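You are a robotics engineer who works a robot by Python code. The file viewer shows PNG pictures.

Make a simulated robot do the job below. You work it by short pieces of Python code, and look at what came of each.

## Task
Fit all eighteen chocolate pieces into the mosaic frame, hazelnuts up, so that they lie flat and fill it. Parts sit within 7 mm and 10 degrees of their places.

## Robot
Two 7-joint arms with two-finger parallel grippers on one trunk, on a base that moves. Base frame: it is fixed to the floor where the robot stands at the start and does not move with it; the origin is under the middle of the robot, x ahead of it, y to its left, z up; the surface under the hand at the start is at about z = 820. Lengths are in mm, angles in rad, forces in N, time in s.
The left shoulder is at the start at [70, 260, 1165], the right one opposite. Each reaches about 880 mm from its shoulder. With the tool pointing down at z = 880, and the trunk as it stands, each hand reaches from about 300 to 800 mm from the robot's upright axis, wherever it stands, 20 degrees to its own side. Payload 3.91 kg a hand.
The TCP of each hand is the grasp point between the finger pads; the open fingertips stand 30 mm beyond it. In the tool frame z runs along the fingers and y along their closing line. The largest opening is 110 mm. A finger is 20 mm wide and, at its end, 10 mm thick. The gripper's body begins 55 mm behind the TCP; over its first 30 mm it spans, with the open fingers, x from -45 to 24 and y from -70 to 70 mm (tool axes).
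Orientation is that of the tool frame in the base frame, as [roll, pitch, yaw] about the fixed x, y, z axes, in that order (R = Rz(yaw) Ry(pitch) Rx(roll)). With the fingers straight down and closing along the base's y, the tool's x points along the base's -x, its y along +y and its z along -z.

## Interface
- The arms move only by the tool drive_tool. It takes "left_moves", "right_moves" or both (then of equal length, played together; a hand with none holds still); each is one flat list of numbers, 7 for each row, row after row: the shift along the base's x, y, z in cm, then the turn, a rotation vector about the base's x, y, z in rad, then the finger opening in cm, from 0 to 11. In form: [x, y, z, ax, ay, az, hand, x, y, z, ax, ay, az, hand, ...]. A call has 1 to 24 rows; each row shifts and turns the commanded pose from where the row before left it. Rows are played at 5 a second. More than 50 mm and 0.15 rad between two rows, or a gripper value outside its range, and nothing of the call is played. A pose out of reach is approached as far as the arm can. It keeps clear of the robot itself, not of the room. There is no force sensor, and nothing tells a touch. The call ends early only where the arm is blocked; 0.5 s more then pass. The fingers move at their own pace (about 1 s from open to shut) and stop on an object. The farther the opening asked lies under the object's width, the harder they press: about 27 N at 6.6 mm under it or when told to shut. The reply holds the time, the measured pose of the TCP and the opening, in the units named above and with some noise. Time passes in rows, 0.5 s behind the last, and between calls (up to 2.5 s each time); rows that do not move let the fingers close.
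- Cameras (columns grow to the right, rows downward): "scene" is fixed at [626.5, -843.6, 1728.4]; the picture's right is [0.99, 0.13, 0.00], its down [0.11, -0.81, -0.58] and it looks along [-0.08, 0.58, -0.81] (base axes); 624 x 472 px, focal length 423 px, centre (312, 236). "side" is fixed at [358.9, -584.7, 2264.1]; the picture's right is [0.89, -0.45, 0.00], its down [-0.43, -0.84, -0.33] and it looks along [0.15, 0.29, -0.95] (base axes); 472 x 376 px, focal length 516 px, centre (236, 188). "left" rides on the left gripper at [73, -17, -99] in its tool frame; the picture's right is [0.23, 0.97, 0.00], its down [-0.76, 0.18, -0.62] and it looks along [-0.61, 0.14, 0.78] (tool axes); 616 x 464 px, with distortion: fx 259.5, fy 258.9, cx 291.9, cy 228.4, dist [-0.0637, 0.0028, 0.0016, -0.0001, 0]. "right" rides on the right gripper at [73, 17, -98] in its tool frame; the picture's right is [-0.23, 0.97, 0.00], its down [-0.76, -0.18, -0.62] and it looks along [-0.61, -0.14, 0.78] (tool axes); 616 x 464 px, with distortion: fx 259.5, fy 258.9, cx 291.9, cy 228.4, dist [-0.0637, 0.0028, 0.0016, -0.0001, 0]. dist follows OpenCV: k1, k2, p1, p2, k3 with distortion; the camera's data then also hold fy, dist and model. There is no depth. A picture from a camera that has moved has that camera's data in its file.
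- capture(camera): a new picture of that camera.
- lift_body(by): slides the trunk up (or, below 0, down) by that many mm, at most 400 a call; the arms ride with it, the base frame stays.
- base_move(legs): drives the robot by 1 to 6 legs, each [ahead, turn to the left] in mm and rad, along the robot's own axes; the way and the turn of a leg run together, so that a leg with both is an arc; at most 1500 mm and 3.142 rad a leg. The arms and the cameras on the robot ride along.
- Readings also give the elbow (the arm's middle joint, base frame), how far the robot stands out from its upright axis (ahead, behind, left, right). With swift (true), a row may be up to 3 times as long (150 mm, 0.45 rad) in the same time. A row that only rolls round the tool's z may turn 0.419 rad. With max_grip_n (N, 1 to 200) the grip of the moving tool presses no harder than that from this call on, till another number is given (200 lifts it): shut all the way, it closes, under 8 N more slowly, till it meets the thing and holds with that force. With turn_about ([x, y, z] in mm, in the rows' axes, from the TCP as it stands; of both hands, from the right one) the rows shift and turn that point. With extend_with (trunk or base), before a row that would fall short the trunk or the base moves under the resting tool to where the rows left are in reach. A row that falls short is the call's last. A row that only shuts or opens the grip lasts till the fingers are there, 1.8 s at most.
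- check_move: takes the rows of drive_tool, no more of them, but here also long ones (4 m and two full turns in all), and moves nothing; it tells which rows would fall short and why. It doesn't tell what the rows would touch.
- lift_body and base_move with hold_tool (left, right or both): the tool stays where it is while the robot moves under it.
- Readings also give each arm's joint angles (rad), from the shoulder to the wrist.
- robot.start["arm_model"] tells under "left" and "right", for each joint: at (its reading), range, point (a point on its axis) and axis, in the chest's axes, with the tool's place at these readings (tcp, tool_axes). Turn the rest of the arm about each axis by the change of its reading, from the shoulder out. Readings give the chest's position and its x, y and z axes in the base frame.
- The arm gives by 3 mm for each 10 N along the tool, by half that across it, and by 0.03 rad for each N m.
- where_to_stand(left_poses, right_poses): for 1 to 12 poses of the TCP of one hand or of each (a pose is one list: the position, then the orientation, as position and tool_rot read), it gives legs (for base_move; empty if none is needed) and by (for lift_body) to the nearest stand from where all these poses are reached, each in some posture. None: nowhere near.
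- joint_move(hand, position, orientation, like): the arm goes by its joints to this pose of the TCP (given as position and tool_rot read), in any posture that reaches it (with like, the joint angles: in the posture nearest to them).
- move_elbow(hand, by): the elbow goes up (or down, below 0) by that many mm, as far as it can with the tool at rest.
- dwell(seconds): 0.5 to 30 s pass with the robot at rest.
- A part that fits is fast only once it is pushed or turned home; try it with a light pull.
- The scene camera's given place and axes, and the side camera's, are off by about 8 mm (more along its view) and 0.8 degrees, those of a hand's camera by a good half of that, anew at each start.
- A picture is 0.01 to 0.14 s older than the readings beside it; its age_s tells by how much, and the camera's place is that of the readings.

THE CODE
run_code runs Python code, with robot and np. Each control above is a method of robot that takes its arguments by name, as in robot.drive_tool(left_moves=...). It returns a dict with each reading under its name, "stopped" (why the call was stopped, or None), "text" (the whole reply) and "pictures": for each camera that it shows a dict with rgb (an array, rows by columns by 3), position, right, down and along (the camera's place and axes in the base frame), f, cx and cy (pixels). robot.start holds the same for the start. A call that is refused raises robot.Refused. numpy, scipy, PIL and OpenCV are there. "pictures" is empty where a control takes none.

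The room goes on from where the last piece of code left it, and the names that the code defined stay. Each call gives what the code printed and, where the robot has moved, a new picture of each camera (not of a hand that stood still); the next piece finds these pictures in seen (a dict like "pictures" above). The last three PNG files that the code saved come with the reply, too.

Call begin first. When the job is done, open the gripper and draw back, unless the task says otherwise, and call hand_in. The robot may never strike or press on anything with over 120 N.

Request:
begin()

```text
The code runs in /workdir/runs/start0.
clock: 0.0
left_position: [592.2, 178.6, 1084.6]
left_tool_rot: [3.139, -0.002, -3.141]
left_opening: 109.8
left_joint angles: [2.11, 0.248, -1.983, 1.311, -1.459, 0.571, 2.557]
left_elbow: [397.5, 326.5, 1345.6]
right_position: [473.6, -340.7, 1101.5]
right_tool_rot: [-3.141, -0.001, 3.141]
right_opening: 110.1
right_joint angles: [2.361, 0.754, -2.08, 1.909, -1.459, 0.541, 2.611]
right_elbow: [289.1, -503.3, 1365.9]
trunk travel left (down, up): [-675.0, 265.0]
robot x, y, heading: [2.1, -3.7, -0.002]
stands out: [646.0, 284.0, 406.0, 579.0]
chest position: [0.8, 0.6, 1164.2]
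chest axes: [[1.0, 0.0, -0.0002], [0.0, 1.0, 0.0001], [0.0002, -0.0001, 1.0]]
at 0 s; pictures: scene, right, left, side
```

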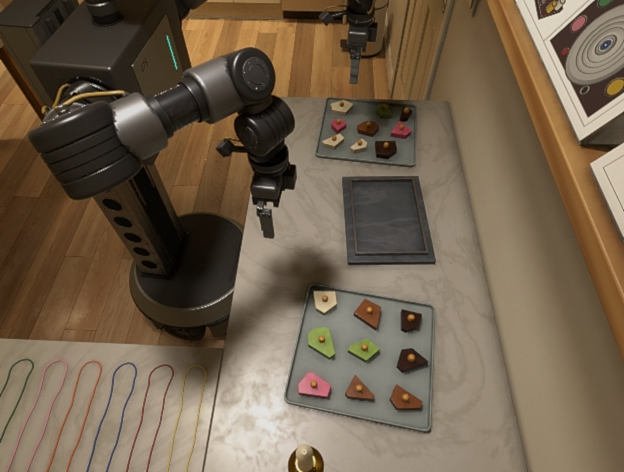

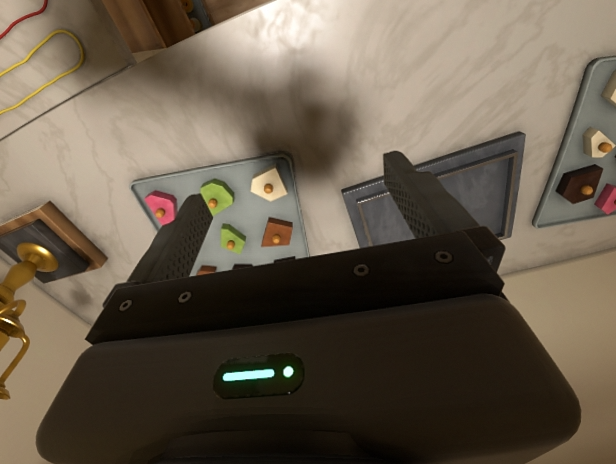

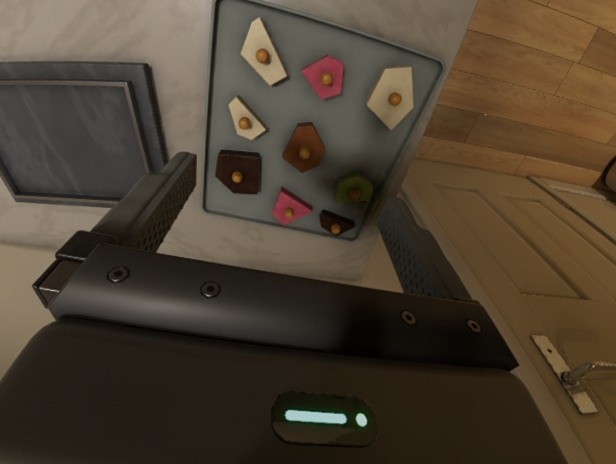

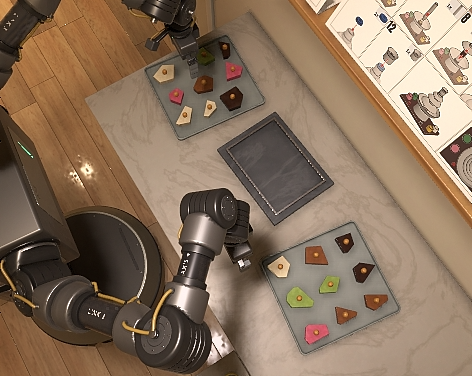

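```python
import cv2, json, time
from PIL import Image
s=robot.start
print(s.keys())
for k,v in s.items():
    if k not in('pictures','text'): print(k,v)
for c,p in s['pictures'].items():
    print(c,{k:(v if k!='rgb' else v.shape) for k,v in p.items()})
def up(rgb,box,sc,name):
    x0,y0,x1,y1=box
    im=cv2.resize(rgb[y0:y1,x0:x1],None,fx=sc,fy=sc,interpolation=cv2.INTER_CUBIC)
    Image.fromarray(im).save(name)
up(s['pictures']['scene']['rgb'],(260,80,480,450),3,'a.png')
up(s['pictures']['side']['rgb'],(120,20,420,370),3,'b.png')
```

```text
dict_keys(['stopped', 'text', 'clock', 'left_position', 'left_tool_rot', 'left_opening', 'left_joint angles', 'left_elbow', 'right_position', 'right_tool_rot', 'right_opening', 'right_joint angles', 'right_elbow', 'trunk travel left (down, up)', 'robot x, y, heading', 'stands out', 'chest position', 'chest axes', 'pictures', 'arm_model'])
stopped None
clock 0.0
left_position [592.2, 178.6, 1084.6]
left_tool_rot [3.139, -0.002, -3.141]
left_opening 109.8
left_joint angles [2.11, 0.248, -1.983, 1.311, -1.459, 0.571, 2.557]
left_elbow [397.5, 326.5, 1345.6]
right_position [473.6, -340.7, 1101.5]
right_tool_rot [-3.141, -0.001, 3.141]
right_opening 110.1
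right_joint angles [2.361, 0.754, -2.08, 1.909, -1.459, 0.541, 2.611]
right_elbow [289.1, -503.3, 1365.9]
trunk travel left (down, up) [-675.0, 265.0]
robot x, y, heading [2.1, -3.7, -0.002]
stands out [646.0, 284.0, 406.0, 579.0]
chest position [0.8, 0.6, 1164.2]
chest axes [[1.0, 0.0, -0.0002], [0.0, 1.0, 0.0001], [0.0002, -0.0001, 1.0]]
arm_model {'left': {'at': [2.1101, 0.24819, -1.98339, 1.31127, -1.45997, 0.5709, 2.55603], 'range': [[-1.15192, 2.96706], [-0.40143, 2.56563], [-2.56563, 2.56563], [0.03491, 2.51327], [-1.46608, 1.46608], [-2.00713, 2.00713], [-3.00197, 3.00197]], 'point': [[69.8, 187.9, 0.1], [69.8, 260.3, 0.1], [164.2, 288.1, 56.6], [396.9, 325.7, 181.4], [557.6, 155.5, 176.6], [592.5, 178.6, 111.3], [592.5, 178.6, 56.3]], 'axis': [[0.0, -1.0, 0.0001], [-0.5137, 0.0001, 0.858], [-0.8317, -0.2456, -0.4979], [0.3861, 0.3886, -0.8366], [-0.7015, -0.4653, -0.5398], [-0.5526, 0.8334, -0.0001], [0.0005, 0.0005, 1.0]], 'slides': [False, False, False, False, False, False, False], 'tcp': [592.4, 178.5, -78.7], 'tool_axes': [[-1.0, 0.0, 0.0005], [0.0, 1.0, -0.0005], [-0.0005, -0.0005, -1.0]]}, 'right': {'at': [2.36091, 0.75416, -2.08008, 1.90991, -1.45997, 0.54158, 2.61066], 'range': [[-1.15192, 2.96706], [-0.40143, 2.56563], [-2.56563, 2.56563], [0.03491, 2.51327], [-1.46608, 1.46608], [-2.00713, 2.00713], [-3.00197, 3.00197]], 'point': [[69.8, -187.7, 0.1], [69.8, -260.0, 0.1], [128.0, -337.8, 58.9], [287.6, -499.4, 198.6], [438.8, -320.7, 192.5], [473.3, -341.0, 126.1], [473.3, -341.0, 71.1]], 'axis': [[0.0, -1.0, 0.0001], [0.7105, -0.0001, -0.7037], [0.5128, -0.6847, 0.5179], [-0.3854, 0.3554, 0.8515], [0.7388, -0.434, 0.5156], [0.5068, 0.8621, -0.0005], [-0.0001, -0.0005, -1.0]], 'slides': [False, False, False, False, False, False, False], 'tcp': [473.2,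 -341.1, -63.9], 'tool_axes': [[-1.0, 0.0005, 0.0001], [0.0005, 1.0, -0.0005], [-0.0001, -0.0005, -1.0]]}}
scene {'position': array([ 626.5, -843.6, 1728.4]), 'right': array([0.9915, 0.1305, 0.    ]), 'down': array([ 0.1059, -0.805 , -0.5837]), 'along': array([-0.0762,  0.5787, -0.812 ]), 'f': 423.2, 'cx': 312.0, 'cy': 236.0, 'age_s': 0.087, 'rgb': (472, 624, 3)}
right {'position': array([ 401.2, -324.5, 1199.3]), 'right': array([ 2.267e-01,  9.739e-01, -9.000e-04]), 'down': array([ 0.7617, -0.1767,  0.6234]), 'along': array([ 0.6069, -0.142 , -0.7819]), 'f': 259.5, 'cx': 291.9, 'cy': 228.4, 'fy': 258.9, 'dist': array([-0.0637,  0.0028,  0.0016, -0.0001,  0.    ]), 'model': 'radial', 'age_s': 0.091, 'rgb': (464, 616, 3)}
left {'position': array([ 520.6,  161.3, 1185.4]), 'right': array([-0.2277,  0.9737, -0.0017]), 'down': array([0.7614, 0.1792, 0.6231]), 'along': array([ 0.607 ,  0.1406, -0.7821]), 'f': 259.5, 'cx': 291.9, 'cy': 228.4, 'fy': 258.9, 'dist': array([-0.0637,  0.0028,  0.0016, -0.0001,  0.    ]), 'model': 'radial', 'age_s': 0.092, 'rgb': (464, 616, 3)}
side {'position': array([ 358.9, -584.7, 2264.1]), 'right': array([ 0.8906, -0.4547,  0.    ]), 'down': array([-0.4299, -0.8419, -0.3262]), 'along': array([ 0.1484,  0.2906, -0.9453]), 'f': 516.5, 'cx': 236.0, 'cy': 188.0, 'age_s': 0.115, 'rgb': (376, 472, 3)}
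at 0 s; pictures: a.png, b.png
```

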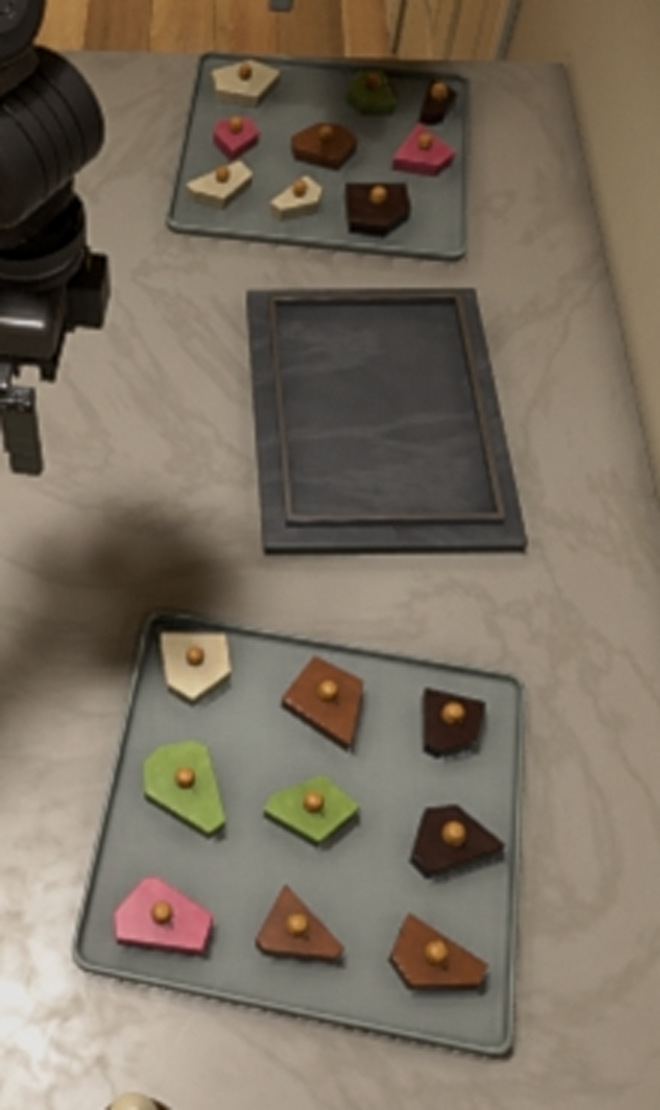

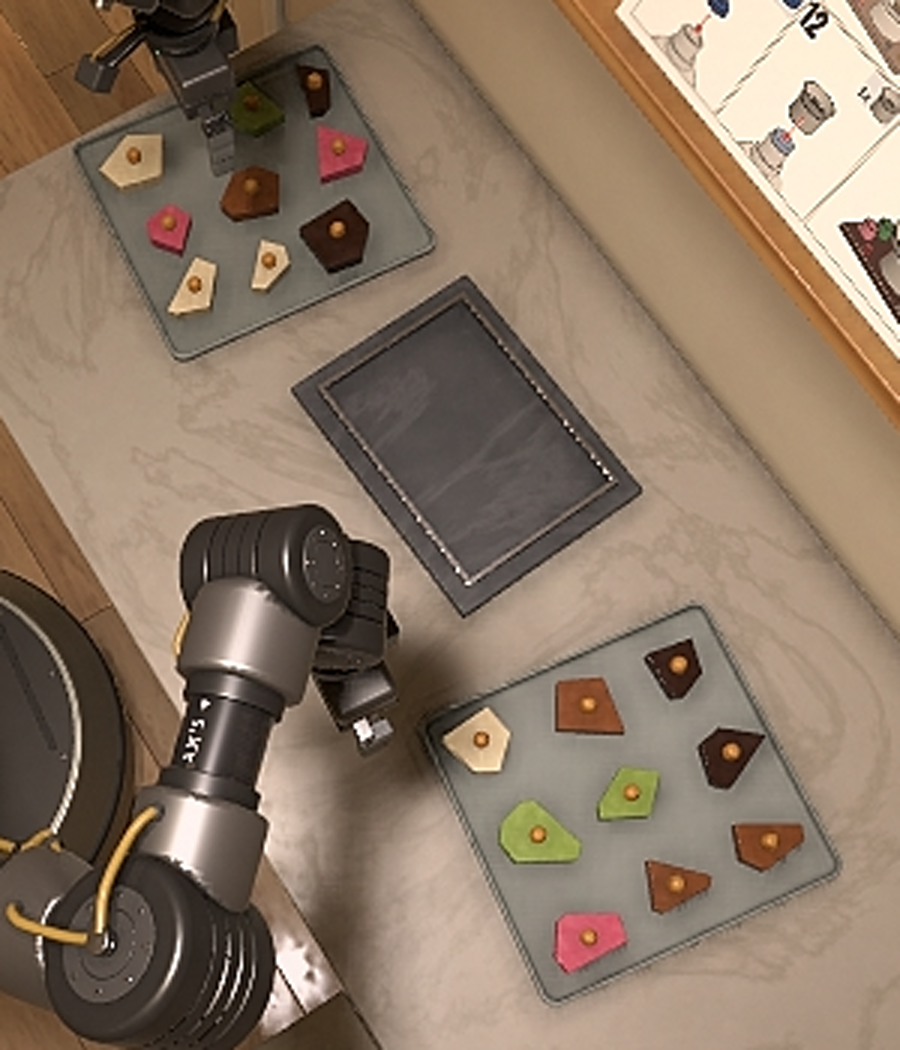

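```python
lib = r'''
import numpy as np, cv2, pickle, time
from PIL import Image
from scipy.spatial.transform import Rotation as Rot
def rpy2R(r): return Rot.from_euler('xyz',r).as_matrix()
def R2rpy(R): return Rot.from_matrix(R).as_euler('xyz')
def camR(p): 
    M=np.array([p['right'],p['down'],p['along']]).T
    u,s,vt=np.linalg.svd(M); return u@vt
def proj(p,P):
    P=np.asarray(P,float); R=p['R'] if 'R' in p else camR(p)
    q=(P-p['position'])@R
    x=q[...,0]/q[...,2]; y=q[...,1]/q[...,2]
    if 'dist' in p:
        k1,k2,p1,p2,k3=p['dist']; r2=x*x+y*y; d=1+k1*r2+k2*r2*r2+k3*r2**3
        x,y=x*d+2*p1*x*y+p2*(r2+2*x*x), y*d+p1*(r2+2*y*y)+2*p2*x*y
    return np.stack([p['f']*x+p['cx'],p.get('fy',p['f'])*y+p['cy']],-1)
def ray(p,uv):
    uv=np.asarray(uv,float); R=p['R'] if 'R' in p else camR(p)
    x0=(uv[...,0]-p['cx'])/p['f']; y0=(uv[...,1]-p['cy'])/p.get('fy',p['f'])
    x,y=x0.copy(),y0.copy()
    if 'dist' in p:
        k1,k2,p1,p2,k3=p['dist']
        for i in range(15):
            r2=x*x+y*y; d=1+k1*r2+k2*r2*r2+k3*r2**3
            x,y=(x0-2*p1*x*y-p2*(r2+2*x*x))/d,(y0-p1*(r2+2*y*y)-2*p2*x*y)/d
    d=np.stack([x,y,np.ones_like(x)],-1)@R.T
    return d/np.linalg.norm(d,axis=-1,keepdims=True)
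def back(p,uv,z):
    d=ray(p,uv); t=(z-p['position'][2])/d[...,2]
    return p['position']+d*t[...,None]
def ortho(p,x0,x1,y0,y1,z,res,interp=cv2.INTER_CUBIC):
    # picture up = +x, picture left = +y
    xs=np.arange(x1,x0,-res); ys=np.arange(y1,y0,-res)
    X,Y=np.meshgrid(xs,ys,indexing='ij')
    P=np.stack([X,Y,np.full_like(X,z)],-1).astype(float)
    uv=proj(p,P).astype(np.float32)
    R=p['R'] if 'R' in p else camR(p)
    q=(P-p['position'])@R
    bad=(q[...,2]<=0)|(np.hypot(q[...,0],q[...,1])>2.2*q[...,2])
    uv[bad]=-10
    return cv2.remap(p['rgb'],uv[...,0],uv[...,1],interp)
def save(im,name): Image.fromarray(np.clip(im,0,255).astype(np.uint8)).save(name)
def grid(im,x0,x1,y0,y1,res,step=50):
    im=np.ascontiguousarray(im.copy())
    for x in np.arange(np.ceil(x0/step)*step,x1,step):
        r=int(round((x1-x)/res)); cv2.line(im,(0,r),(12,r),(255,255,0),1); cv2.putText(im,str(int(x)),(14,r+4),0,0.4,(255,255,0),1)
        for y in np.arange(np.ceil(y0/step)*step,y1,step):
            c=int(round((y1-y)/res)); cv2.drawMarker(im,(c,r),(0,255,255),cv2.MARKER_CROSS,5,1)
    for y in np.arange(np.ceil(y0/step)*step,y1,step):
        c=int(round((y1-y)/res)); cv2.putText(im,str(int(y)),(c-14,12),0,0.4,(255,255,0),1)
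    return im
def up(rgb,box,sc,name=None):
    x0,y0,x1,y1=[int(v) for v in box]
    im=cv2.resize(rgb[max(y0,0):y1,max(x0,0):x1],None,fx=sc,fy=sc,interpolation=cv2.INTER_CUBIC)
    if name: save(im,name)
    return im
'''
open('lib.py','w').write(lib); exec(lib)
B=(300,950,-850,500)
a=grid(ortho(s['pictures']['side'],*B,835,1.0),*B,1.0)
b=grid(ortho(s['pictures']['scene'],*B,835,1.0),*B,1.0)
save(a,'a.png');save(b,'b.png')
```

```text
at 0 s; pictures: a.png, b.png
```

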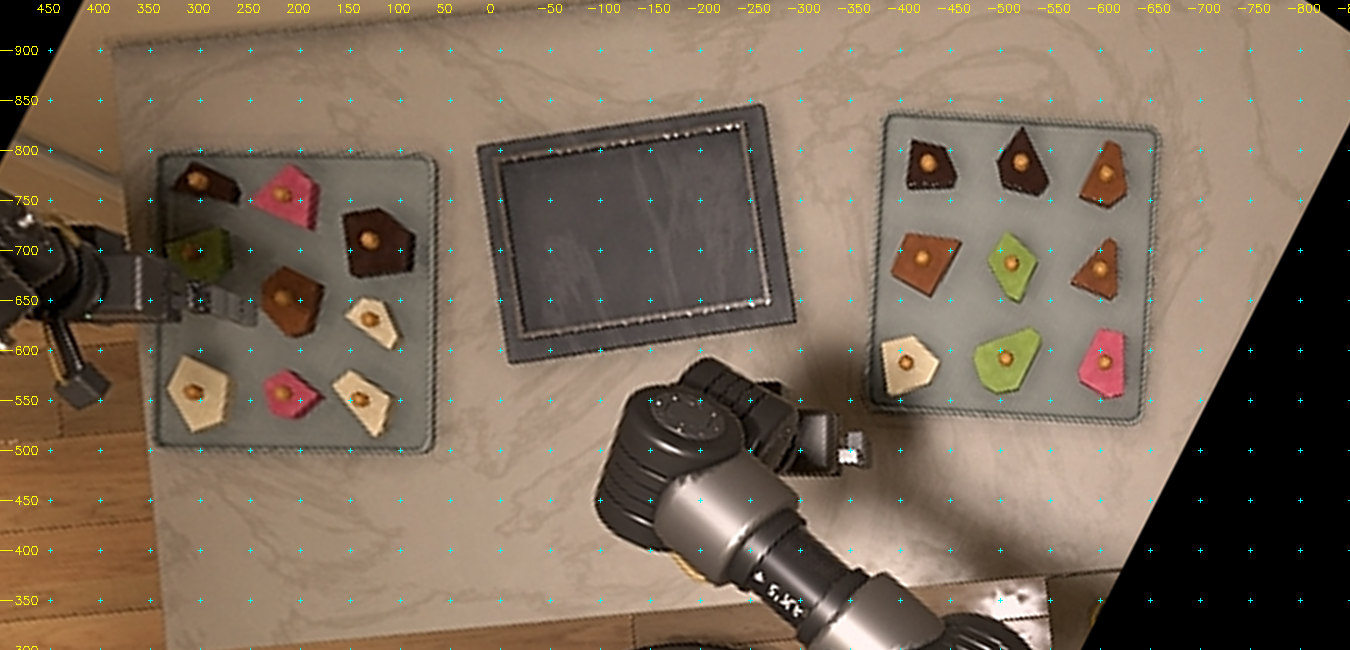

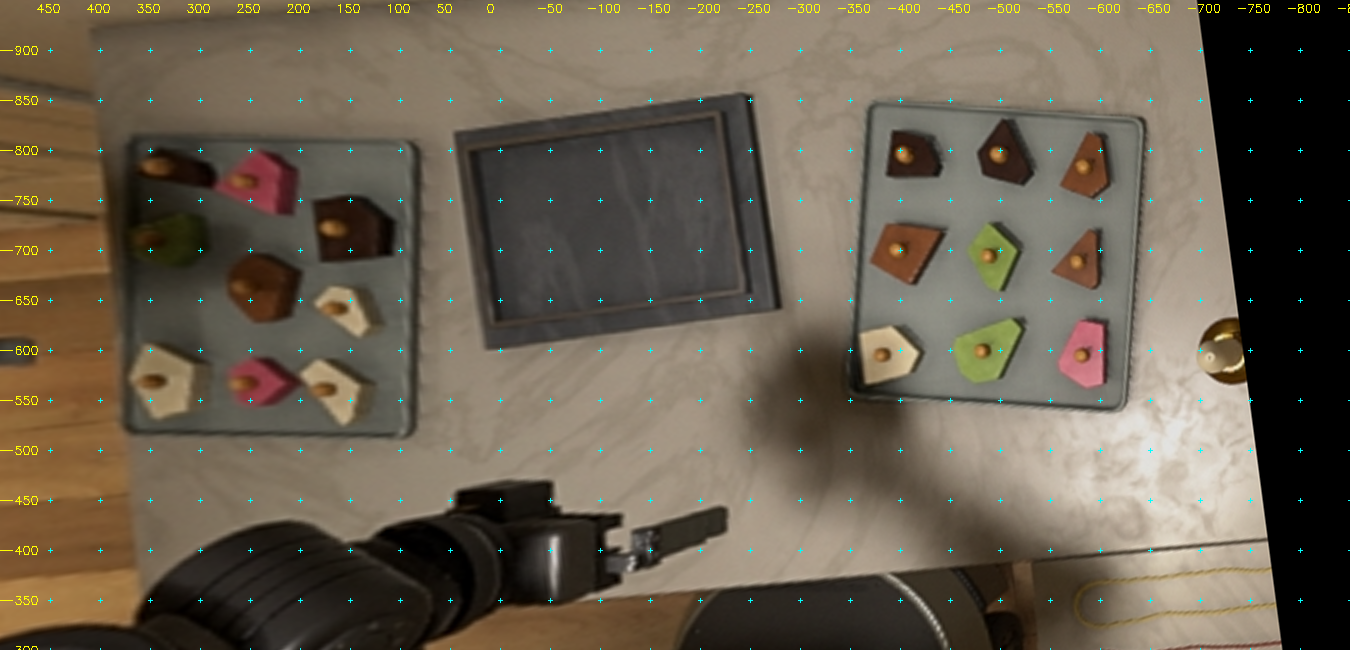

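```python
lib2=r'''
from scipy.optimize import least_squares
AM=robot.start['arm_model']
def fk(hand,q,full=False):
    m=AM[hand]; R=np.eye(3); t=np.zeros(3); pts=[]
    for i in range(7):
        a=np.array(m['axis'][i]); a=a/np.linalg.norm(a); p=np.array(m['point'][i])
        pts.append(R@p+t)
        Ri=Rot.from_rotvec(a*(q[i]-m['at'][i])).as_matrix()
        t=t+R@(p-Ri@p); R=R@Ri
    T=np.array(m['tool_axes']).T
    if full: return R@np.array(m['tcp'])+t, R@T, pts
    return R@np.array(m['tcp'])+t, R@T
def Rdown(yaw,tilt=0.0):
    # yaw 0: start orientation; tilt>0 turns the fingers back toward the camera's side (camera looks more straight down)
    return Rot.from_euler('z',yaw).as_matrix()@Rot.from_euler('y',tilt).as_matrix()@np.diag([-1.,1,-1])
def ik(hand,P,R,q0,chest=np.array([0,0,1164.]),margin=0.03):
    rg=np.array(AM[hand]['range']); lo=rg[:,0]+margin; hi=rg[:,1]-margin
    q0=np.clip(q0,lo+1e-4,hi-1e-4)
    def f(q):
        p,r=fk(hand,q)
        return np.r_[p+chest-P,200*Rot.from_matrix(r@R.T).as_rotvec(),0.3*(q-q0)]
    o=least_squares(f,q0,bounds=(lo,hi),max_nfev=60)
    return o.x,np.linalg.norm(o.fun[:6])
'''
open('lib2.py','w').write(lib2); exec(lib2)
for h,pts in (('left',[(560,310),(780,320),(765,220),(715,130),(770,-30),(640,-40),(720,-130),(800,-230),(670,-240)]),('right',[(590,-400),(795,-420),(795,-510),(780,-600),(590,-600),(770,-30),(640,-40),(720,-130),(800,-230),(670,-240)])):
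    for xy in pts:
        out=[]
        for cz in (1164,1080):
          for yaw in (0,):
            q,e=ik(h,np.array([*xy,880.]),Rdown(yaw),np.array(AM[h]['at']),np.array([0,0,cz]))
            out.append((round(e,1),q.round(2)))
        print(h,xy,out)
def pose(xy,z=880): return [xy[0],xy[1],z,np.pi,0,np.pi]
print(robot.where_to_stand(right_poses=[pose(p) for p in [(590,-400),(795,-420),(795,-510),(780,-600),(590,-600),(770,-30),(640,-40),(720,-130),(800,-230),(670,-240)]])['text'])
print(robot.where_to_stand(left_poses=[pose(p) for p in [(560,310),(780,320),(765,220),(715,130),(770,-30),(640,-40),(720,-130),(800,-230),(670,-240)]])['text'])
up(s['pictures']['right']['rgb'],(0,0,616,400),2,'a.png');
up(s['pictures']['left']['rgb'],(150,0,470,260),4,'b.png');
```

```text
left (560, 310) [(np.float64(0.0), array([ 1.82,  0.61, -2.1 ,  1.61, -1.18,  0.19,  2.55])), (np.float64(0.0), array([ 1.97,  0.61, -2.07,  1.63, -1.3 ,  0.31,  2.55]))]
left (780, 320) [(np.float64(43.2), array([ 1.6 ,  0.1 , -2.54,  0.36, -0.91,  0.83,  2.19])), (np.float64(44.7), array([ 1.75,  0.11, -2.54,  0.41, -1.03,  0.87,  2.13]))]
left (765, 220) [(np.float64(33.0), array([ 1.62, -0.04, -2.54,  0.39, -0.94,  0.84,  2.32])), (np.float64(34.1), array([ 1.76, -0.03, -2.54,  0.45, -1.04,  0.9 ,  2.28]))]
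left (715, 130) [(np.float64(9.7), array([ 1.64, -0.18, -2.54,  0.44, -1.03,  0.87,  2.44])), (np.float64(10.9), array([ 1.79, -0.17, -2.54,  0.51, -1.11,  0.95,  2.4 ]))]
left (770, -30) [(np.float64(71.3), array([ 1.6 , -0.36, -2.54,  0.35, -0.77,  0.79,  2.76])), (np.float64(69.2), array([ 1.75, -0.36, -2.54,  0.4 , -0.81,  0.89,  2.77]))]
left (640, -40) [(np.float64(8.0), array([ 1.76, -0.37, -2.5 ,  0.77, -0.82,  0.79,  2.96])), (np.float64(6.6), array([ 1.93, -0.37, -2.5 ,  0.81, -0.84,  0.93,  2.97]))]
left (720, -130) [(np.float64(82.2), array([ 1.68, -0.37, -2.43,  0.61, -0.65,  0.67,  2.97])), (np.float64(79.8), array([ 1.83, -0.37, -2.41,  0.63, -0.7 ,  0.78,  2.97]))]
left (800, -230) [(np.float64(169.3), array([ 1.61, -0.37, -2.32,  0.54, -0.49,  0.47,  2.97])), (np.float64(165.2), array([ 1.74, -0.37, -2.28,  0.56, -0.55,  0.55,  2.97]))]
left (670, -240) [(np.float64(115.9), array([ 1.59, -0.37, -1.87,  0.71, -0.94,  0.18,  2.76])), (np.float64(113.8), array([ 1.8 , -0.37, -2.02,  0.79, -0.86,  0.43,  2.96]))]
right (590, -400) [(np.float64(0.0), array([ 1.85,  0.66, -2.25,  1.37, -1.11,  0.31,  2.28])), (np.float64(0.0), array([ 2.03,  0.64, -2.29,  1.4 , -1.21,  0.43,  2.27]))]
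right (795, -420) [(np.float64(61.9), array([ 1.58,  0.24, -2.54,  0.31, -0.83,  0.81,  2.09])), (np.float64(63.3), array([ 1.73,  0.24, -2.54,  0.36, -0.96,  0.84,  2.02]))]
right (795, -510) [(np.float64(77.4), array([ 1.56,  0.35, -2.54,  0.28, -0.77,  0.79,  2.01])), (np.float64(78.7), array([ 1.71,  0.35, -2.54,  0.32, -0.91,  0.81,  1.92]))]
right (780, -600) [(np.float64(90.5), array([ 1.55,  0.46, -2.54,  0.25, -0.71,  0.78,  1.92])), (np.float64(91.7), array([ 1.69,  0.47, -2.54,  0.29, -0.86,  0.79,  1.82]))]
right (590, -600) [(np.float64(0.0), array([ 1.78,  0.71, -2.51,  0.78, -1.06,  0.66,  1.74])), (np.float64(0.0), array([ 1.92,  0.68, -2.54,  0.72, -1.26,  0.73,  1.6 ]))]
right (770, -30) [(np.float64(57.9), array([ 1.61, -0.29, -2.54,  0.36, -0.82,  0.81,  2.65])), (np.float64(56.7), array([ 1.75, -0.28, -2.54,  0.42, -0.88,  0.9 ,  2.65]))]
right (640, -40) [(np.float64(0.0), array([ 1.75, -0.18, -2.29,  0.88, -1.06,  0.6 ,  2.72])), (np.float64(0.0), array([ 1.89, -0.17, -2.23,  0.88, -1.19,  0.69,  2.66]))]
right (720, -130) [(np.float64(12.6), array([ 1.64, -0.18, -2.54,  0.44, -1.02,  0.87,  2.44])), (np.float64(13.7), array([ 1.79, -0.17, -2.54,  0.51, -1.1 ,  0.95,  2.41]))]
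right (800, -230) [(np.float64(54.3), array([ 1.6 , -0.02, -2.54,  0.35, -0.86,  0.81,  2.35])), (np.float64(54.7), array([ 1.74, -0.01, -2.54,  0.4 , -0.95,  0.87,  2.31]))]
right (670, -240) [(np.float64(0.0), array([ 1.77,  0.19, -2.33,  0.98, -1.04,  0.55,  2.44])), (np.float64(0.0), array([ 1.92,  0.18, -2.33,  0.99, -1.15,  0.65,  2.39]))]
legs: [[0.0, -1.25], [237.2, 0.0], [0.0, 2.297]]
by: 0.0
legs: [[0.0, -1.047]]
by: 0.0
at 0 s; pictures: scene, side, a.png, b.png
```

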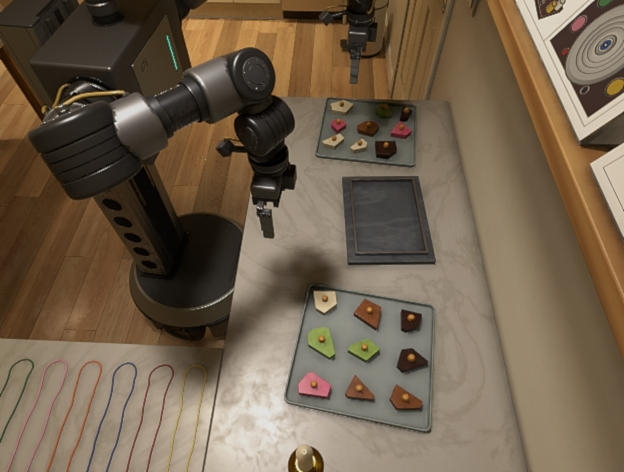

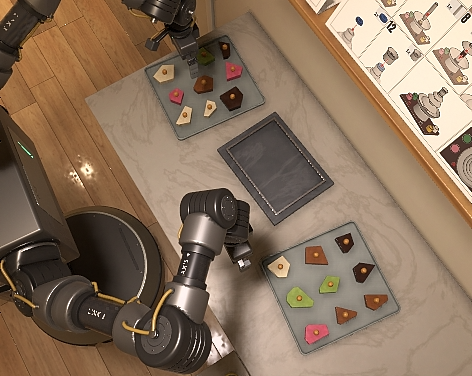

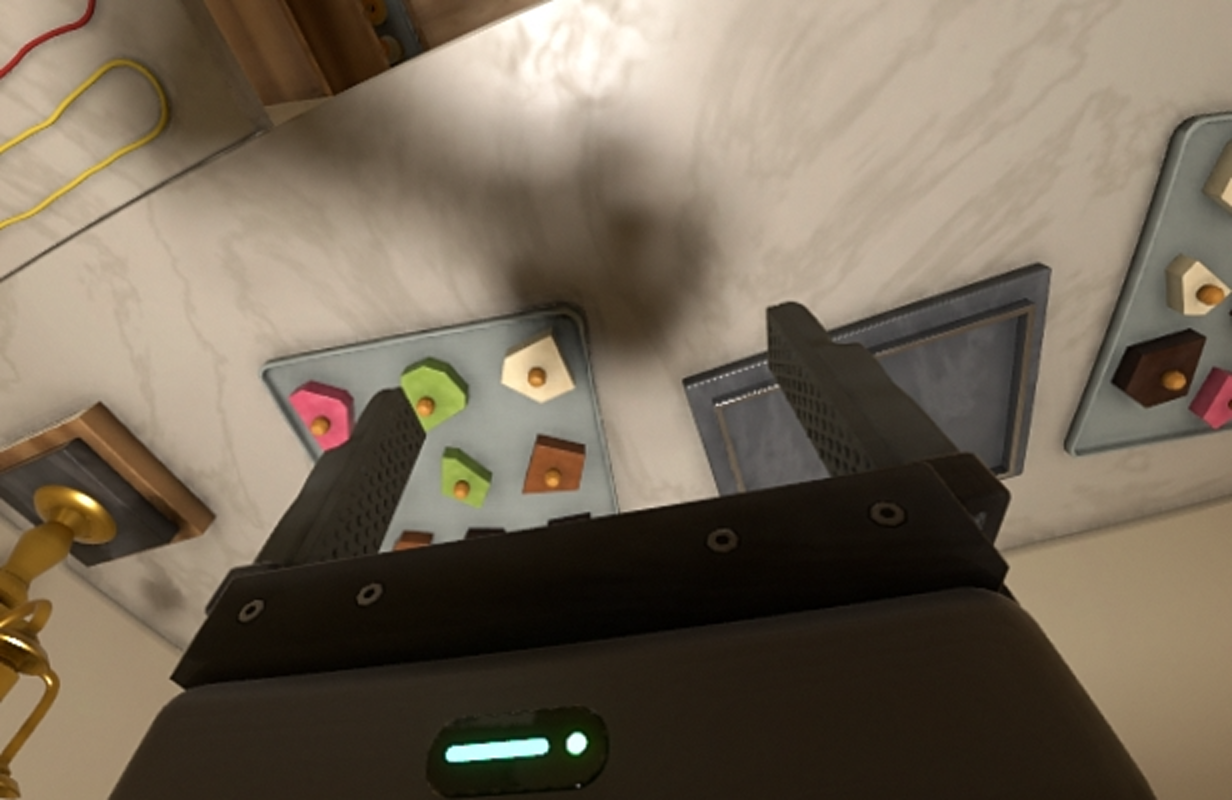

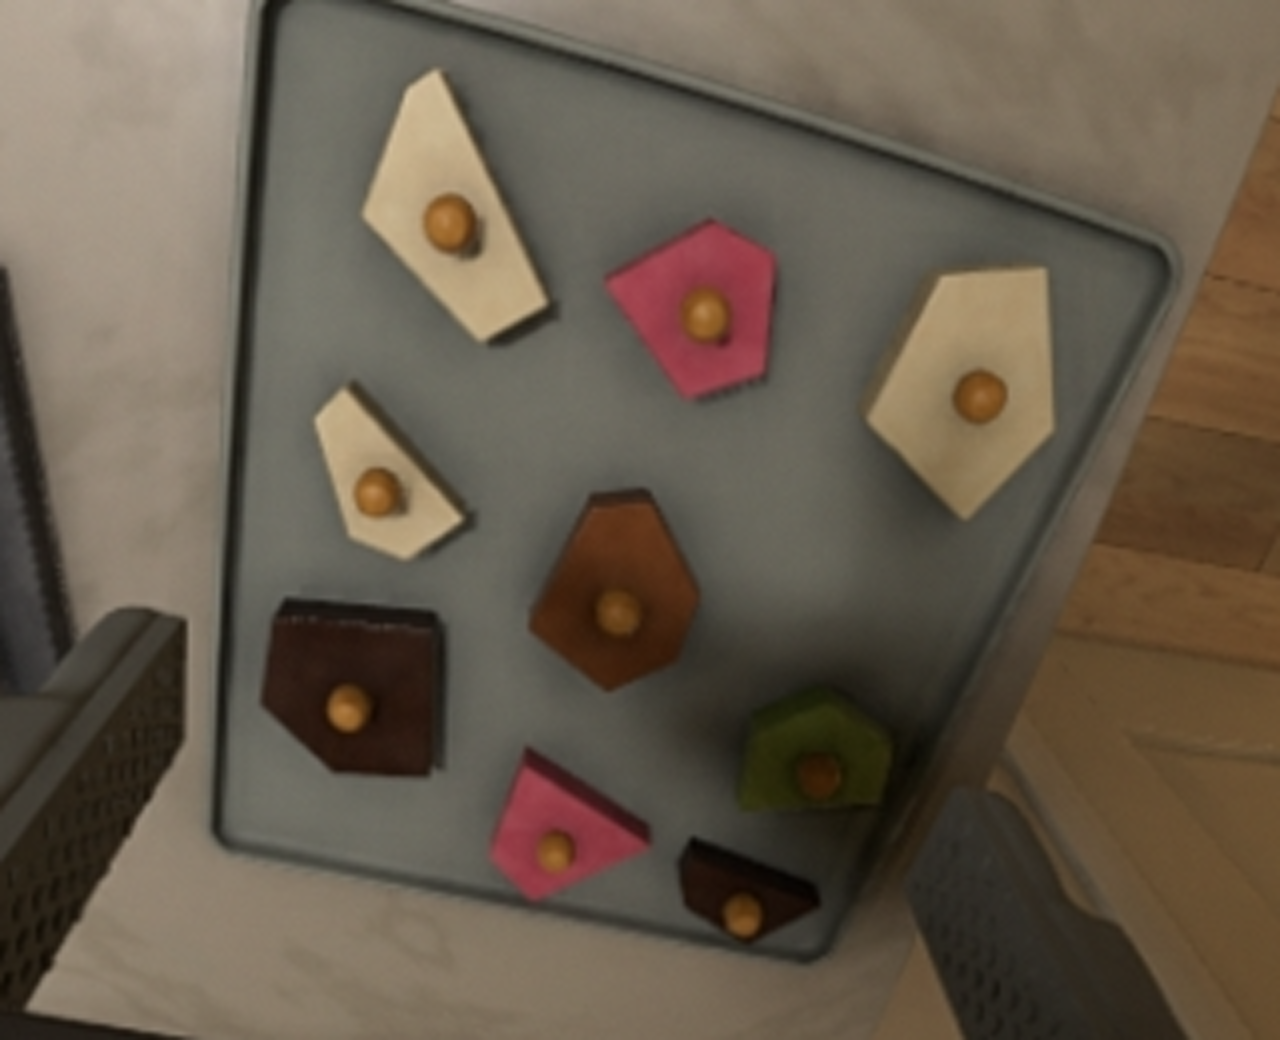

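```python
rs=[robot.capture(camera='left') for i in range(6)]
print(rs[0].keys()); print(rs[0]['text'])
for r in rs: print(r['pictures']['left']['position'],r['pictures']['left']['right'],r.get('left_position'))
r=robot.base_move(legs=[[0,-0.45]])
print(r['text'])
```

```text
dict_keys(['stopped', 'text', 'taken', 'pictures'])
taken
[ 520.6  161.3 1185.4] [-0.2277  0.9737 -0.0017] None
[ 520.6  161.3 1185.4] [-0.2277  0.9737 -0.0017] None
[ 520.6  161.3 1185.4] [-0.2277  0.9737 -0.0017] None
[ 520.6  161.3 1185.4] [-0.2277  0.9737 -0.0017] None
[ 520.6  161.3 1185.4] [-0.2277  0.9737 -0.0017] None
[ 520.6  161.3 1185.4] [-0.2277  0.9737 -0.0017] None
clock: 2.4
left_position: [611.8, -98.1, 1085.7]
left_tool_rot: [3.142, -0.001, 2.691]
left_opening: 109.8
left_joint angles: [2.11, 0.246, -1.983, 1.307, -1.461, 0.571, 2.553]
left_elbow: [497.9, 116.2, 1347.2]
right_position: [277.0, -512.6, 1100.6]
right_tool_rot: [3.141, -0.001, 2.688]
right_opening: 110.1
right_joint angles: [2.361, 0.756, -2.079, 1.911, -1.461, 0.543, 2.611]
right_elbow: [41.2, -576.7, 1362.9]
trunk travel left (down, up): [-675.0, 265.0]
robot x, y, heading: [-2.3, -2.1, -0.45]
stands out: [647.0, 284.0, 406.0, 578.0]
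chest position: [1.0, 0.8, 1164.2]
chest axes: [[0.9001, -0.4357, -0.0003], [0.4357, 0.9001, -0.0003], [0.0004, 0.0001, 1.0]]
at 2 s; pictures: scene, right, left, side
```

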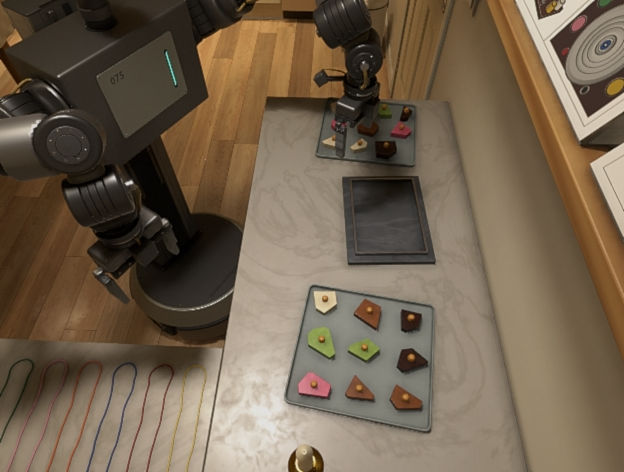

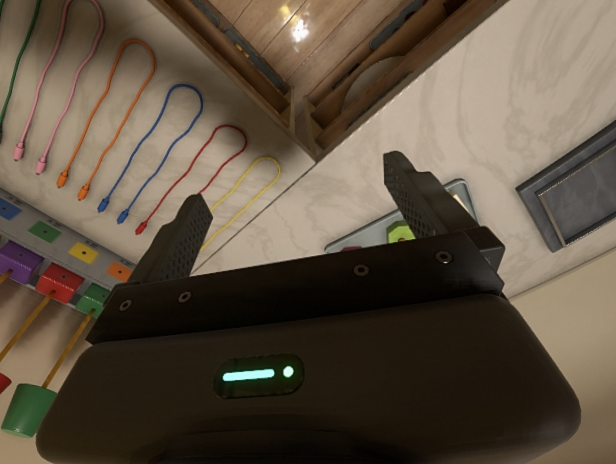

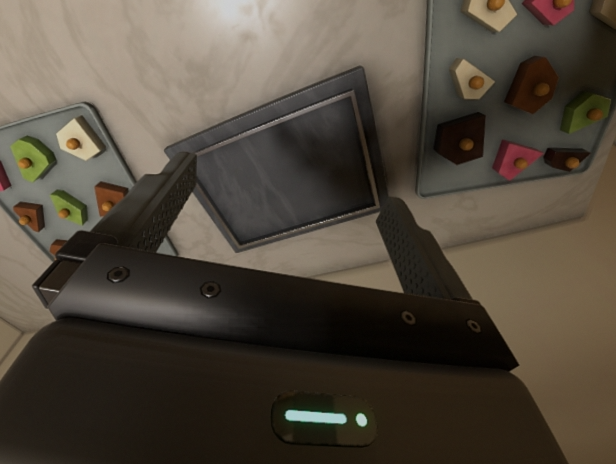

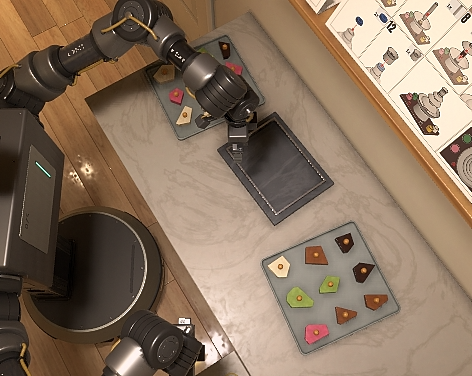

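```python
r=robot.base_move(legs=[[0,-0.65]])
print(r['text'])
P=[];Rs=[]
for i in range(10):
    r=robot.dwell(seconds=0.5)
    P.append(r['left_position']);Rs.append(r['left_tool_rot'])
    print(r['left_position'],r['left_tool_rot'],r['left_joint angles'],r['chest position'])
print(np.std(P,0))
c=robot.capture(camera='left')['pictures']['left']; print({k:v for k,v in c.items() if k!='rgb'})
c2=robot.capture(camera='left')['pictures']['left']; print(np.abs(c['rgb'].astype(int)-c2['rgb']).mean())
```

```text
clock: 4.7
left_position: [428.0, -447.3, 1085.8]
left_tool_rot: [3.14, -0.002, 2.043]
left_opening: 109.8
left_joint angles: [2.108, 0.246, -1.983, 1.307, -1.463, 0.571, 2.553]
left_elbow: [471.5, -205.4, 1346.4]
right_position: [-87.2, -576.2, 1101.2]
right_tool_rot: [-3.14, 0.0, 2.041]
right_opening: 110.1
right_joint angles: [2.36, 0.754, -2.077, 1.911, -1.463, 0.541, 2.613]
right_elbow: [-315.1, -483.3, 1361.7]
trunk travel left (down, up): [-675.0, 265.0]
robot x, y, heading: [-2.6, 1.5, -1.103]
stands out: [647.0, 284.0, 406.0, 578.0]
chest position: [2.2, 0.7, 1164.9]
chest axes: [[0.4533, -0.8913, -0.0004], [0.8913, 0.4533, -0.0007], [0.0008, 0.0, 1.0]]
[427.7, -447.2, 1086.0] [3.14, -0.002, 2.043] [2.108, 0.246, -1.983, 1.306, -1.463, 0.571, 2.553] [1.7, 0.6, 1164.9]
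[427.5, -447.2, 1086.0] [3.14, -0.002, 2.043] [2.108, 0.246, -1.983, 1.306, -1.463, 0.571, 2.553] [-0.0, -0.2, 1164.7]
[428.9, -447.7, 1086.3] [3.14, -0.002, 2.043] [2.108, 0.246, -1.983, 1.306, -1.463, 0.571, 2.553] [-0.1, -0.3, 1164.7]
[428.9, -447.7, 1086.3] [3.14, -0.002, 2.043] [2.108, 0.246, -1.983, 1.306, -1.463, 0.571, 2.553] [-0.1, -0.3, 1164.7]
[428.9, -447.7, 1086.3] [3.14, -0.002, 2.043] [2.108, 0.246, -1.983, 1.306, -1.463, 0.571, 2.553] [-0.1, -0.3, 1164.7]
[428.9, -447.7, 1086.3] [3.14, -0.002, 2.043] [2.108, 0.246, -1.983, 1.306, -1.463, 0.571, 2.553] [-0.1, -0.3, 1164.7]
[428.9, -447.7, 1086.3] [3.14, -0.002, 2.043] [2.108, 0.246, -1.983, 1.306, -1.463, 0.571, 2.553] [-0.1, -0.3, 1164.7]
[428.9, -447.7, 1086.3] [3.14, -0.002, 2.043] [2.108, 0.246, -1.983, 1.306, -1.463, 0.571, 2.553] [-0.1, -0.3, 1164.7]
[428.9, -447.7, 1086.3] [3.14, -0.002, 2.043] [2.108, 0.246, -1.983, 1.306, -1.463, 0.571, 2.553] [-0.1, -0.3, 1164.7]
[428.9, -447.7, 1086.3] [3.14, -0.002, 2.043] [2.108, 0.246, -1.983, 1.306, -1.463, 0.571, 2.553] [-0.1, -0.3, 1164.7]
[0.52191953 0.2        0.12      ]
{'position': array([ 381.5, -389.8, 1186.7]), 'right': array([ 0.7651,  0.6439, -0.0008]), 'down': array([ 0.5048, -0.599 ,  0.6216]), 'along': array([ 0.3998, -0.476 , -0.7833]), 'f': 259.5, 'cx': 291.9, 'cy': 228.4, 'fy': 258.9, 'dist': array([-0.0637,  0.0028,  0.0016, -0.0001,  0.    ]), 'model': 'radial', 'age_s': 0.113}
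1.5585138640095537
at 10 s; pictures: scene, right, left, side
```

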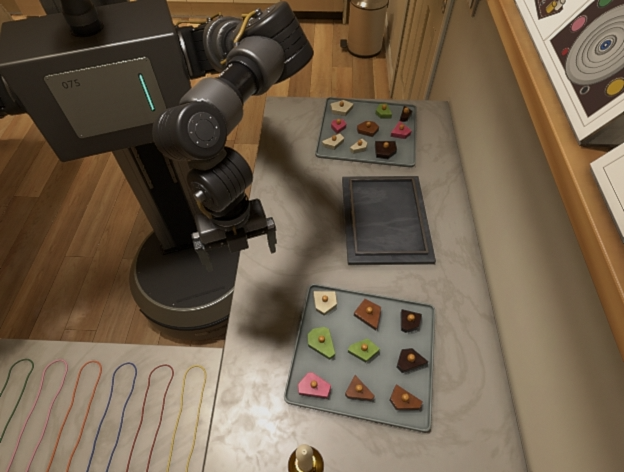

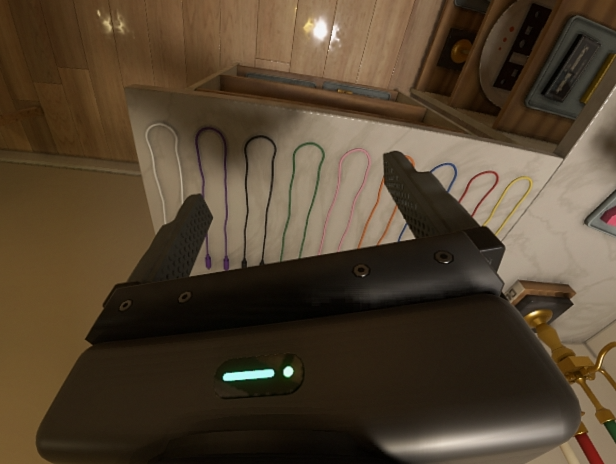

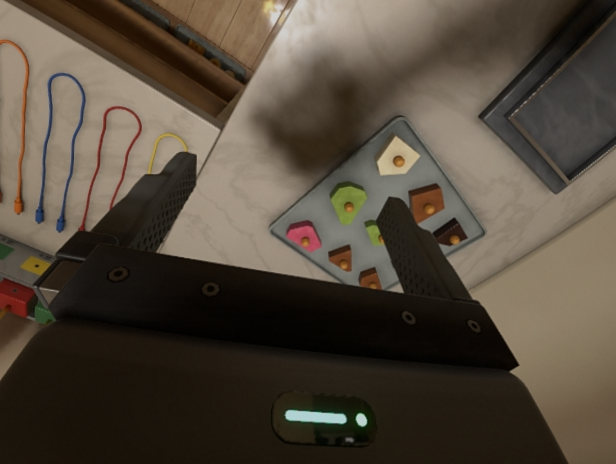

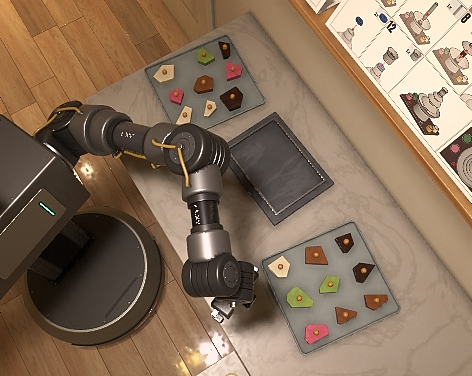

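```python
def tri(obs):
    A=np.zeros((3,3));b=np.zeros(3)
    for p,uv in obs:
        d=ray(p,np.array(uv,float)); M=np.eye(3)-np.outer(d,d); A+=M;b+=M@p['position']
    return np.linalg.solve(A,b)
sc=s['pictures']['scene'];sd=s['pictures']['side']
def plane(p,a,b):
    n=np.cross(ray(p,np.array(a,float)),ray(p,np.array(b,float)));n/=np.linalg.norm(n);return n,n@p['position']
n1,d1=plane(sc,(488,0),(624,288));n2,d2=plane(sd,(305,0),(472,196))
for y in (300,0,-300,-600):
    print('board edge',y,np.linalg.solve(np.array([n1,n2,[0,1,0]]),[d1,d2,y]))
print('wall foot',back(sc,np.array([[450.,102],[485,300],[524,468]]),820))
rp=s['pictures']['right']
print('ornament base',back(rp,np.array([[50.,202],[106,260],[37,257],[0,222]]),835))
print('ornament base',back(seen['right'],np.array([[515.,281],[572,290],[537,320]]),835))
print('ornament stem',tri([(rp,(37,257)),(seen['right'],(537,320))]))
for z in (1000,1100,1200,1300): print(z,back(sc,np.array([306.,452]),z))
lib3=r'''
CMD={}; LAST={}
def readpose(r,h='left'): return np.array(r[h+'_position'],float), rpy2R(r[h+'_tool_rot'])
def sync(r,hands=('left','right')):
    LAST['r']=r
    for h in hands:
        P,R=readpose(r,h); o=CMD[h][2] if h in CMD else 110.
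        CMD[h]=[P,R,o]
def yawof(R): return np.arctan2(-R[1,0],-R[0,0])
def mkrows(h,P,R,op,step,astep,turn=None,start=None):
    P0,R0,o0=start if start is not None else CMD[h]
    d=np.asarray(P,float)-P0
    if turn is None:
        rv=Rot.from_matrix(R@R0.T).as_rotvec(); ang=np.linalg.norm(rv)
        n=int(max(1,np.ceil(np.linalg.norm(d)/step),np.ceil(ang/astep)))
        return [np.r_[d/n/10,rv/n,op/10] for i in range(n)]
    Rz=Rot.from_euler('z',turn).as_matrix()
    rest=Rot.from_matrix(R0.T@Rz.T@R).as_rotvec()
    n=int(max(1,np.ceil(np.linalg.norm(d)/step),np.ceil(np.hypot(turn,np.linalg.norm(rest))/astep)))
    rows=[];Rp=R0
    for i in range(1,n+1):
        Ri=Rot.from_euler('z',turn*i/n).as_matrix()@R0@Rot.from_rotvec(rest*i/n).as_matrix()
        rows.append(np.r_[d/n/10,Rot.from_matrix(Ri@Rp.T).as_rotvec(),op/10]);Rp=Ri
    return rows
def play(h,rows,**kw):
    for i in range(0,len(rows),24):
        ch=rows[i:i+24]
        r=robot.drive_tool(**{h+'_moves':[float(v) for row in ch for v in row]},**kw)
        LAST['r']=r
        for row in ch:
            CMD[h][0]=CMD[h][0]+row[:3]*10; CMD[h][1]=Rot.from_rotvec(row[3:6]).as_matrix()@CMD[h][1]; CMD[h][2]=row[6]*10
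        P,R=readpose(r,h)
        e=np.linalg.norm(P-CMD[h][0]); ea=Rot.from_matrix(R@CMD[h][1].T).magnitude()
        if r['stopped'] or e>6 or ea>0.04:
            print('!!',r['stopped'],'err',e,ea); print(r['text']); sync(r,(h,)); raise RuntimeError('move fell short')
    return r
def go(P=None,R=None,op=None,h='left',step=40,astep=0.14,turn=None,hold=0,**kw):
    P=CMD[h][0] if P is None else P; R=CMD[h][1] if R is None else R; op=CMD[h][2] if op is None else op
    rows=mkrows(h,P,R,op,step,astep,turn)+[np.r_[0,0,0,0,0,0,op/10]]*hold
    return play(h,rows,**kw)
def stat(r=None,h='left'):
    r=r or LAST['r']; P,R=readpose(r,h)
    print('P',P,'err',(P-CMD[h][0]).round(1),'aerr',Rot.from_matrix(R@CMD[h][1].T).as_rotvec().round(4),'op',r[h+'_opening'],'q',r[h+'_joint angles'],'cz',r['chest position'][2])
VIEWS=[]
def shot(tag='',n=3,h='left'):
    ims=[];
    for i in range(n):
        p=robot.capture(camera=h)['pictures'][h]; ims.append(p['rgb'].astype(np.float32))
    p=dict(p); p['rgb']=np.clip(np.mean(ims,0)+0.5,0,255).astype(np.uint8); p['f32']=np.mean(ims,0).astype(np.float32)
    r=LAST['r']; p['tP'],p['tR']=readpose(r,h); p['cP'],p['cR']=CMD[h][0].copy(),CMD[h][1].copy()
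    p['q']=np.array(r[h+'_joint angles']); p['op']=r[h+'_opening']; p['tag']=tag; p['id']=len(VIEWS); p['chest']=(r['chest position'],r['chest axes'])
    VIEWS.append(p); return p
'''
open('lib3.py','w').write(lib3); exec(lib3)
sync(r)
c=shot('start')
print(c['tR'].T@(c['position']-c['tP']), c['tR'].T@camR(c))
for k in ('left',):
    p=s['pictures'][k];P,R=readpose(s,k);print(R.T@(p['position']-P),R.T@camR(p))
```

```text
board edge 300 [ 767.93287803  300.         1396.01627666]
board edge 0 [ 797.2192871     0.         1403.49278033]
board edge -300 [ 826.50569618 -300.         1410.96928401]
board edge -600 [ 855.79210525 -600.         1418.44578769]
wall foot [[ 935.84685809  425.45393469  820.        ]
 [ 974.75345248 -328.68061766  820.        ]
 [1010.53320186 -680.89513224  820.        ]]
ornament base [[ 528.93597998 -791.44212517  835.        ]
 [ 678.0879055  -784.07177436  835.        ]
 [ 636.2231547  -935.66271864  835.        ]
 [ 539.62295575 -935.85163135  835.        ]]
ornament base [[ 492.62646352 -812.03139397  835.        ]
 [ 679.76505442 -807.18004851  835.        ]
 [ 695.43115257 -936.03739409  835.        ]]
ornament stem [ 619.94846419 -893.70119781  865.12859211]
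1000 [ 602.75929715 -734.67619594 1000.        ]
1100 [ 606.01859188 -749.63004054 1100.        ]
1200 [ 609.27788662 -764.58388514 1200.        ]
1300 [ 612.53718135 -779.53772974 1300.        ]
[  73.32443294  -15.71742946 -100.27871133] [[ 0.225447   -0.76179976 -0.60731769]
 [ 0.9742514   0.17807774  0.13828425]
 [ 0.00280485 -0.62285588  0.78233157]]
[  71.81169698  -16.99653762 -100.70098255] [[ 0.22715275 -0.76021644 -0.6086646 ]
 [ 0.97384785  0.18032844  0.13821006]
 [ 0.00468998 -0.6241415   0.78129725]]
at 10 s; pictures: none, as the robot has not moved
```

```python
CAMT=np.array([73.,-17,-99])
def campose(x,y,z,yaw,tilt):
    R=Rdown(yaw,tilt); return np.array([x,y,z])-R@CAMT,R
def wrap(a): return (a+np.pi)%(2*np.pi)-np.pi
YAW=[yawof(CMD['left'][1])]
def goy(P,yaw,tilt=0,op=None,check=True,**kw):
    # yaw is unwrapped
    R=Rdown(yaw,tilt); cur=YAW[0]+wrap(yawof(CMD['left'][1])-YAW[0]); turn=yaw-cur
    if check:
        rows=mkrows('left',P,R,CMD['left'][2] if op is None else op,100,0.3,turn)
        t=robot.check_move(left_moves=[float(v) for row in rows for v in row])['text']
        LAST['chk']=t
        if CHK(t): raise RuntimeError(t)
    try: r=go(P,R,op,turn=turn,**kw)
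    finally: YAW[0]=(cur+turn/2)+wrap(yawof(CMD['left'][1])-(cur+turn/2))
    YAW[0]=yaw
    return r
P,R=campose(690,-110,1080,-1.1,0.3); print(P)
rows=mkrows('left',P,R,110,100,0.3,0)
t=robot.check_move(left_moves=[float(v) for row in rows for v in row]); print(t)
P,R=campose(990,-110,1080,-1.1,0.3); print(P)
rows=mkrows('left',P,R,110,100,0.3,0)
t=robot.check_move(left_moves=[float(v) for row in rows for v in row]); print(t)
```

```text
[ 723.51348559 -138.36766986  963.84871249]
{'stopped': None, 'text': 'left hand would fall short: row 5 (row 5: joint 3, 5 at its end (1 is at the shoulder); short by 12.0 mm and 0.017 rad; another posture of the arm reaches the last pose; with extend_with the robot looks for a place from which the rows are in reach)', 'left hand would fall short': 'row 5 (row 5: joint 3, 5 at its end (1 is at the shoulder); short by 12.0 mm and 0.017 rad; another posture of the arm reaches the last pose; with extend_with the robot looks for a place from which the rows are in reach)', 'pictures': {}}
[1023.51348559 -138.36766986  963.84871249]
{'stopped': None, 'text': 'left hand would fall short: row 4, 5, 6, 7 (row 4: joint 3, 5 at its end (1 is at the shoulder); short by 61.0 mm and 0.035 rad; no clear posture reaches the last pose from here; it does with the base 450.0 mm ahead and 0.0 to the left; with extend_with the robot looks for a place from which the rows are in reach)', 'left hand would fall short': 'row 4, 5, 6, 7 (row 4: joint 3, 5 at its end (1 is at the shoulder); short by 61.0 mm and 0.035 rad; no clear posture reaches the last pose from here; it does with the base 450.0 mm ahead and 0.0 to the left; with extend_with the robot looks for a place from which the rows are in reach)', 'pictures': {}}
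at 10 s; pictures: scene, side
```

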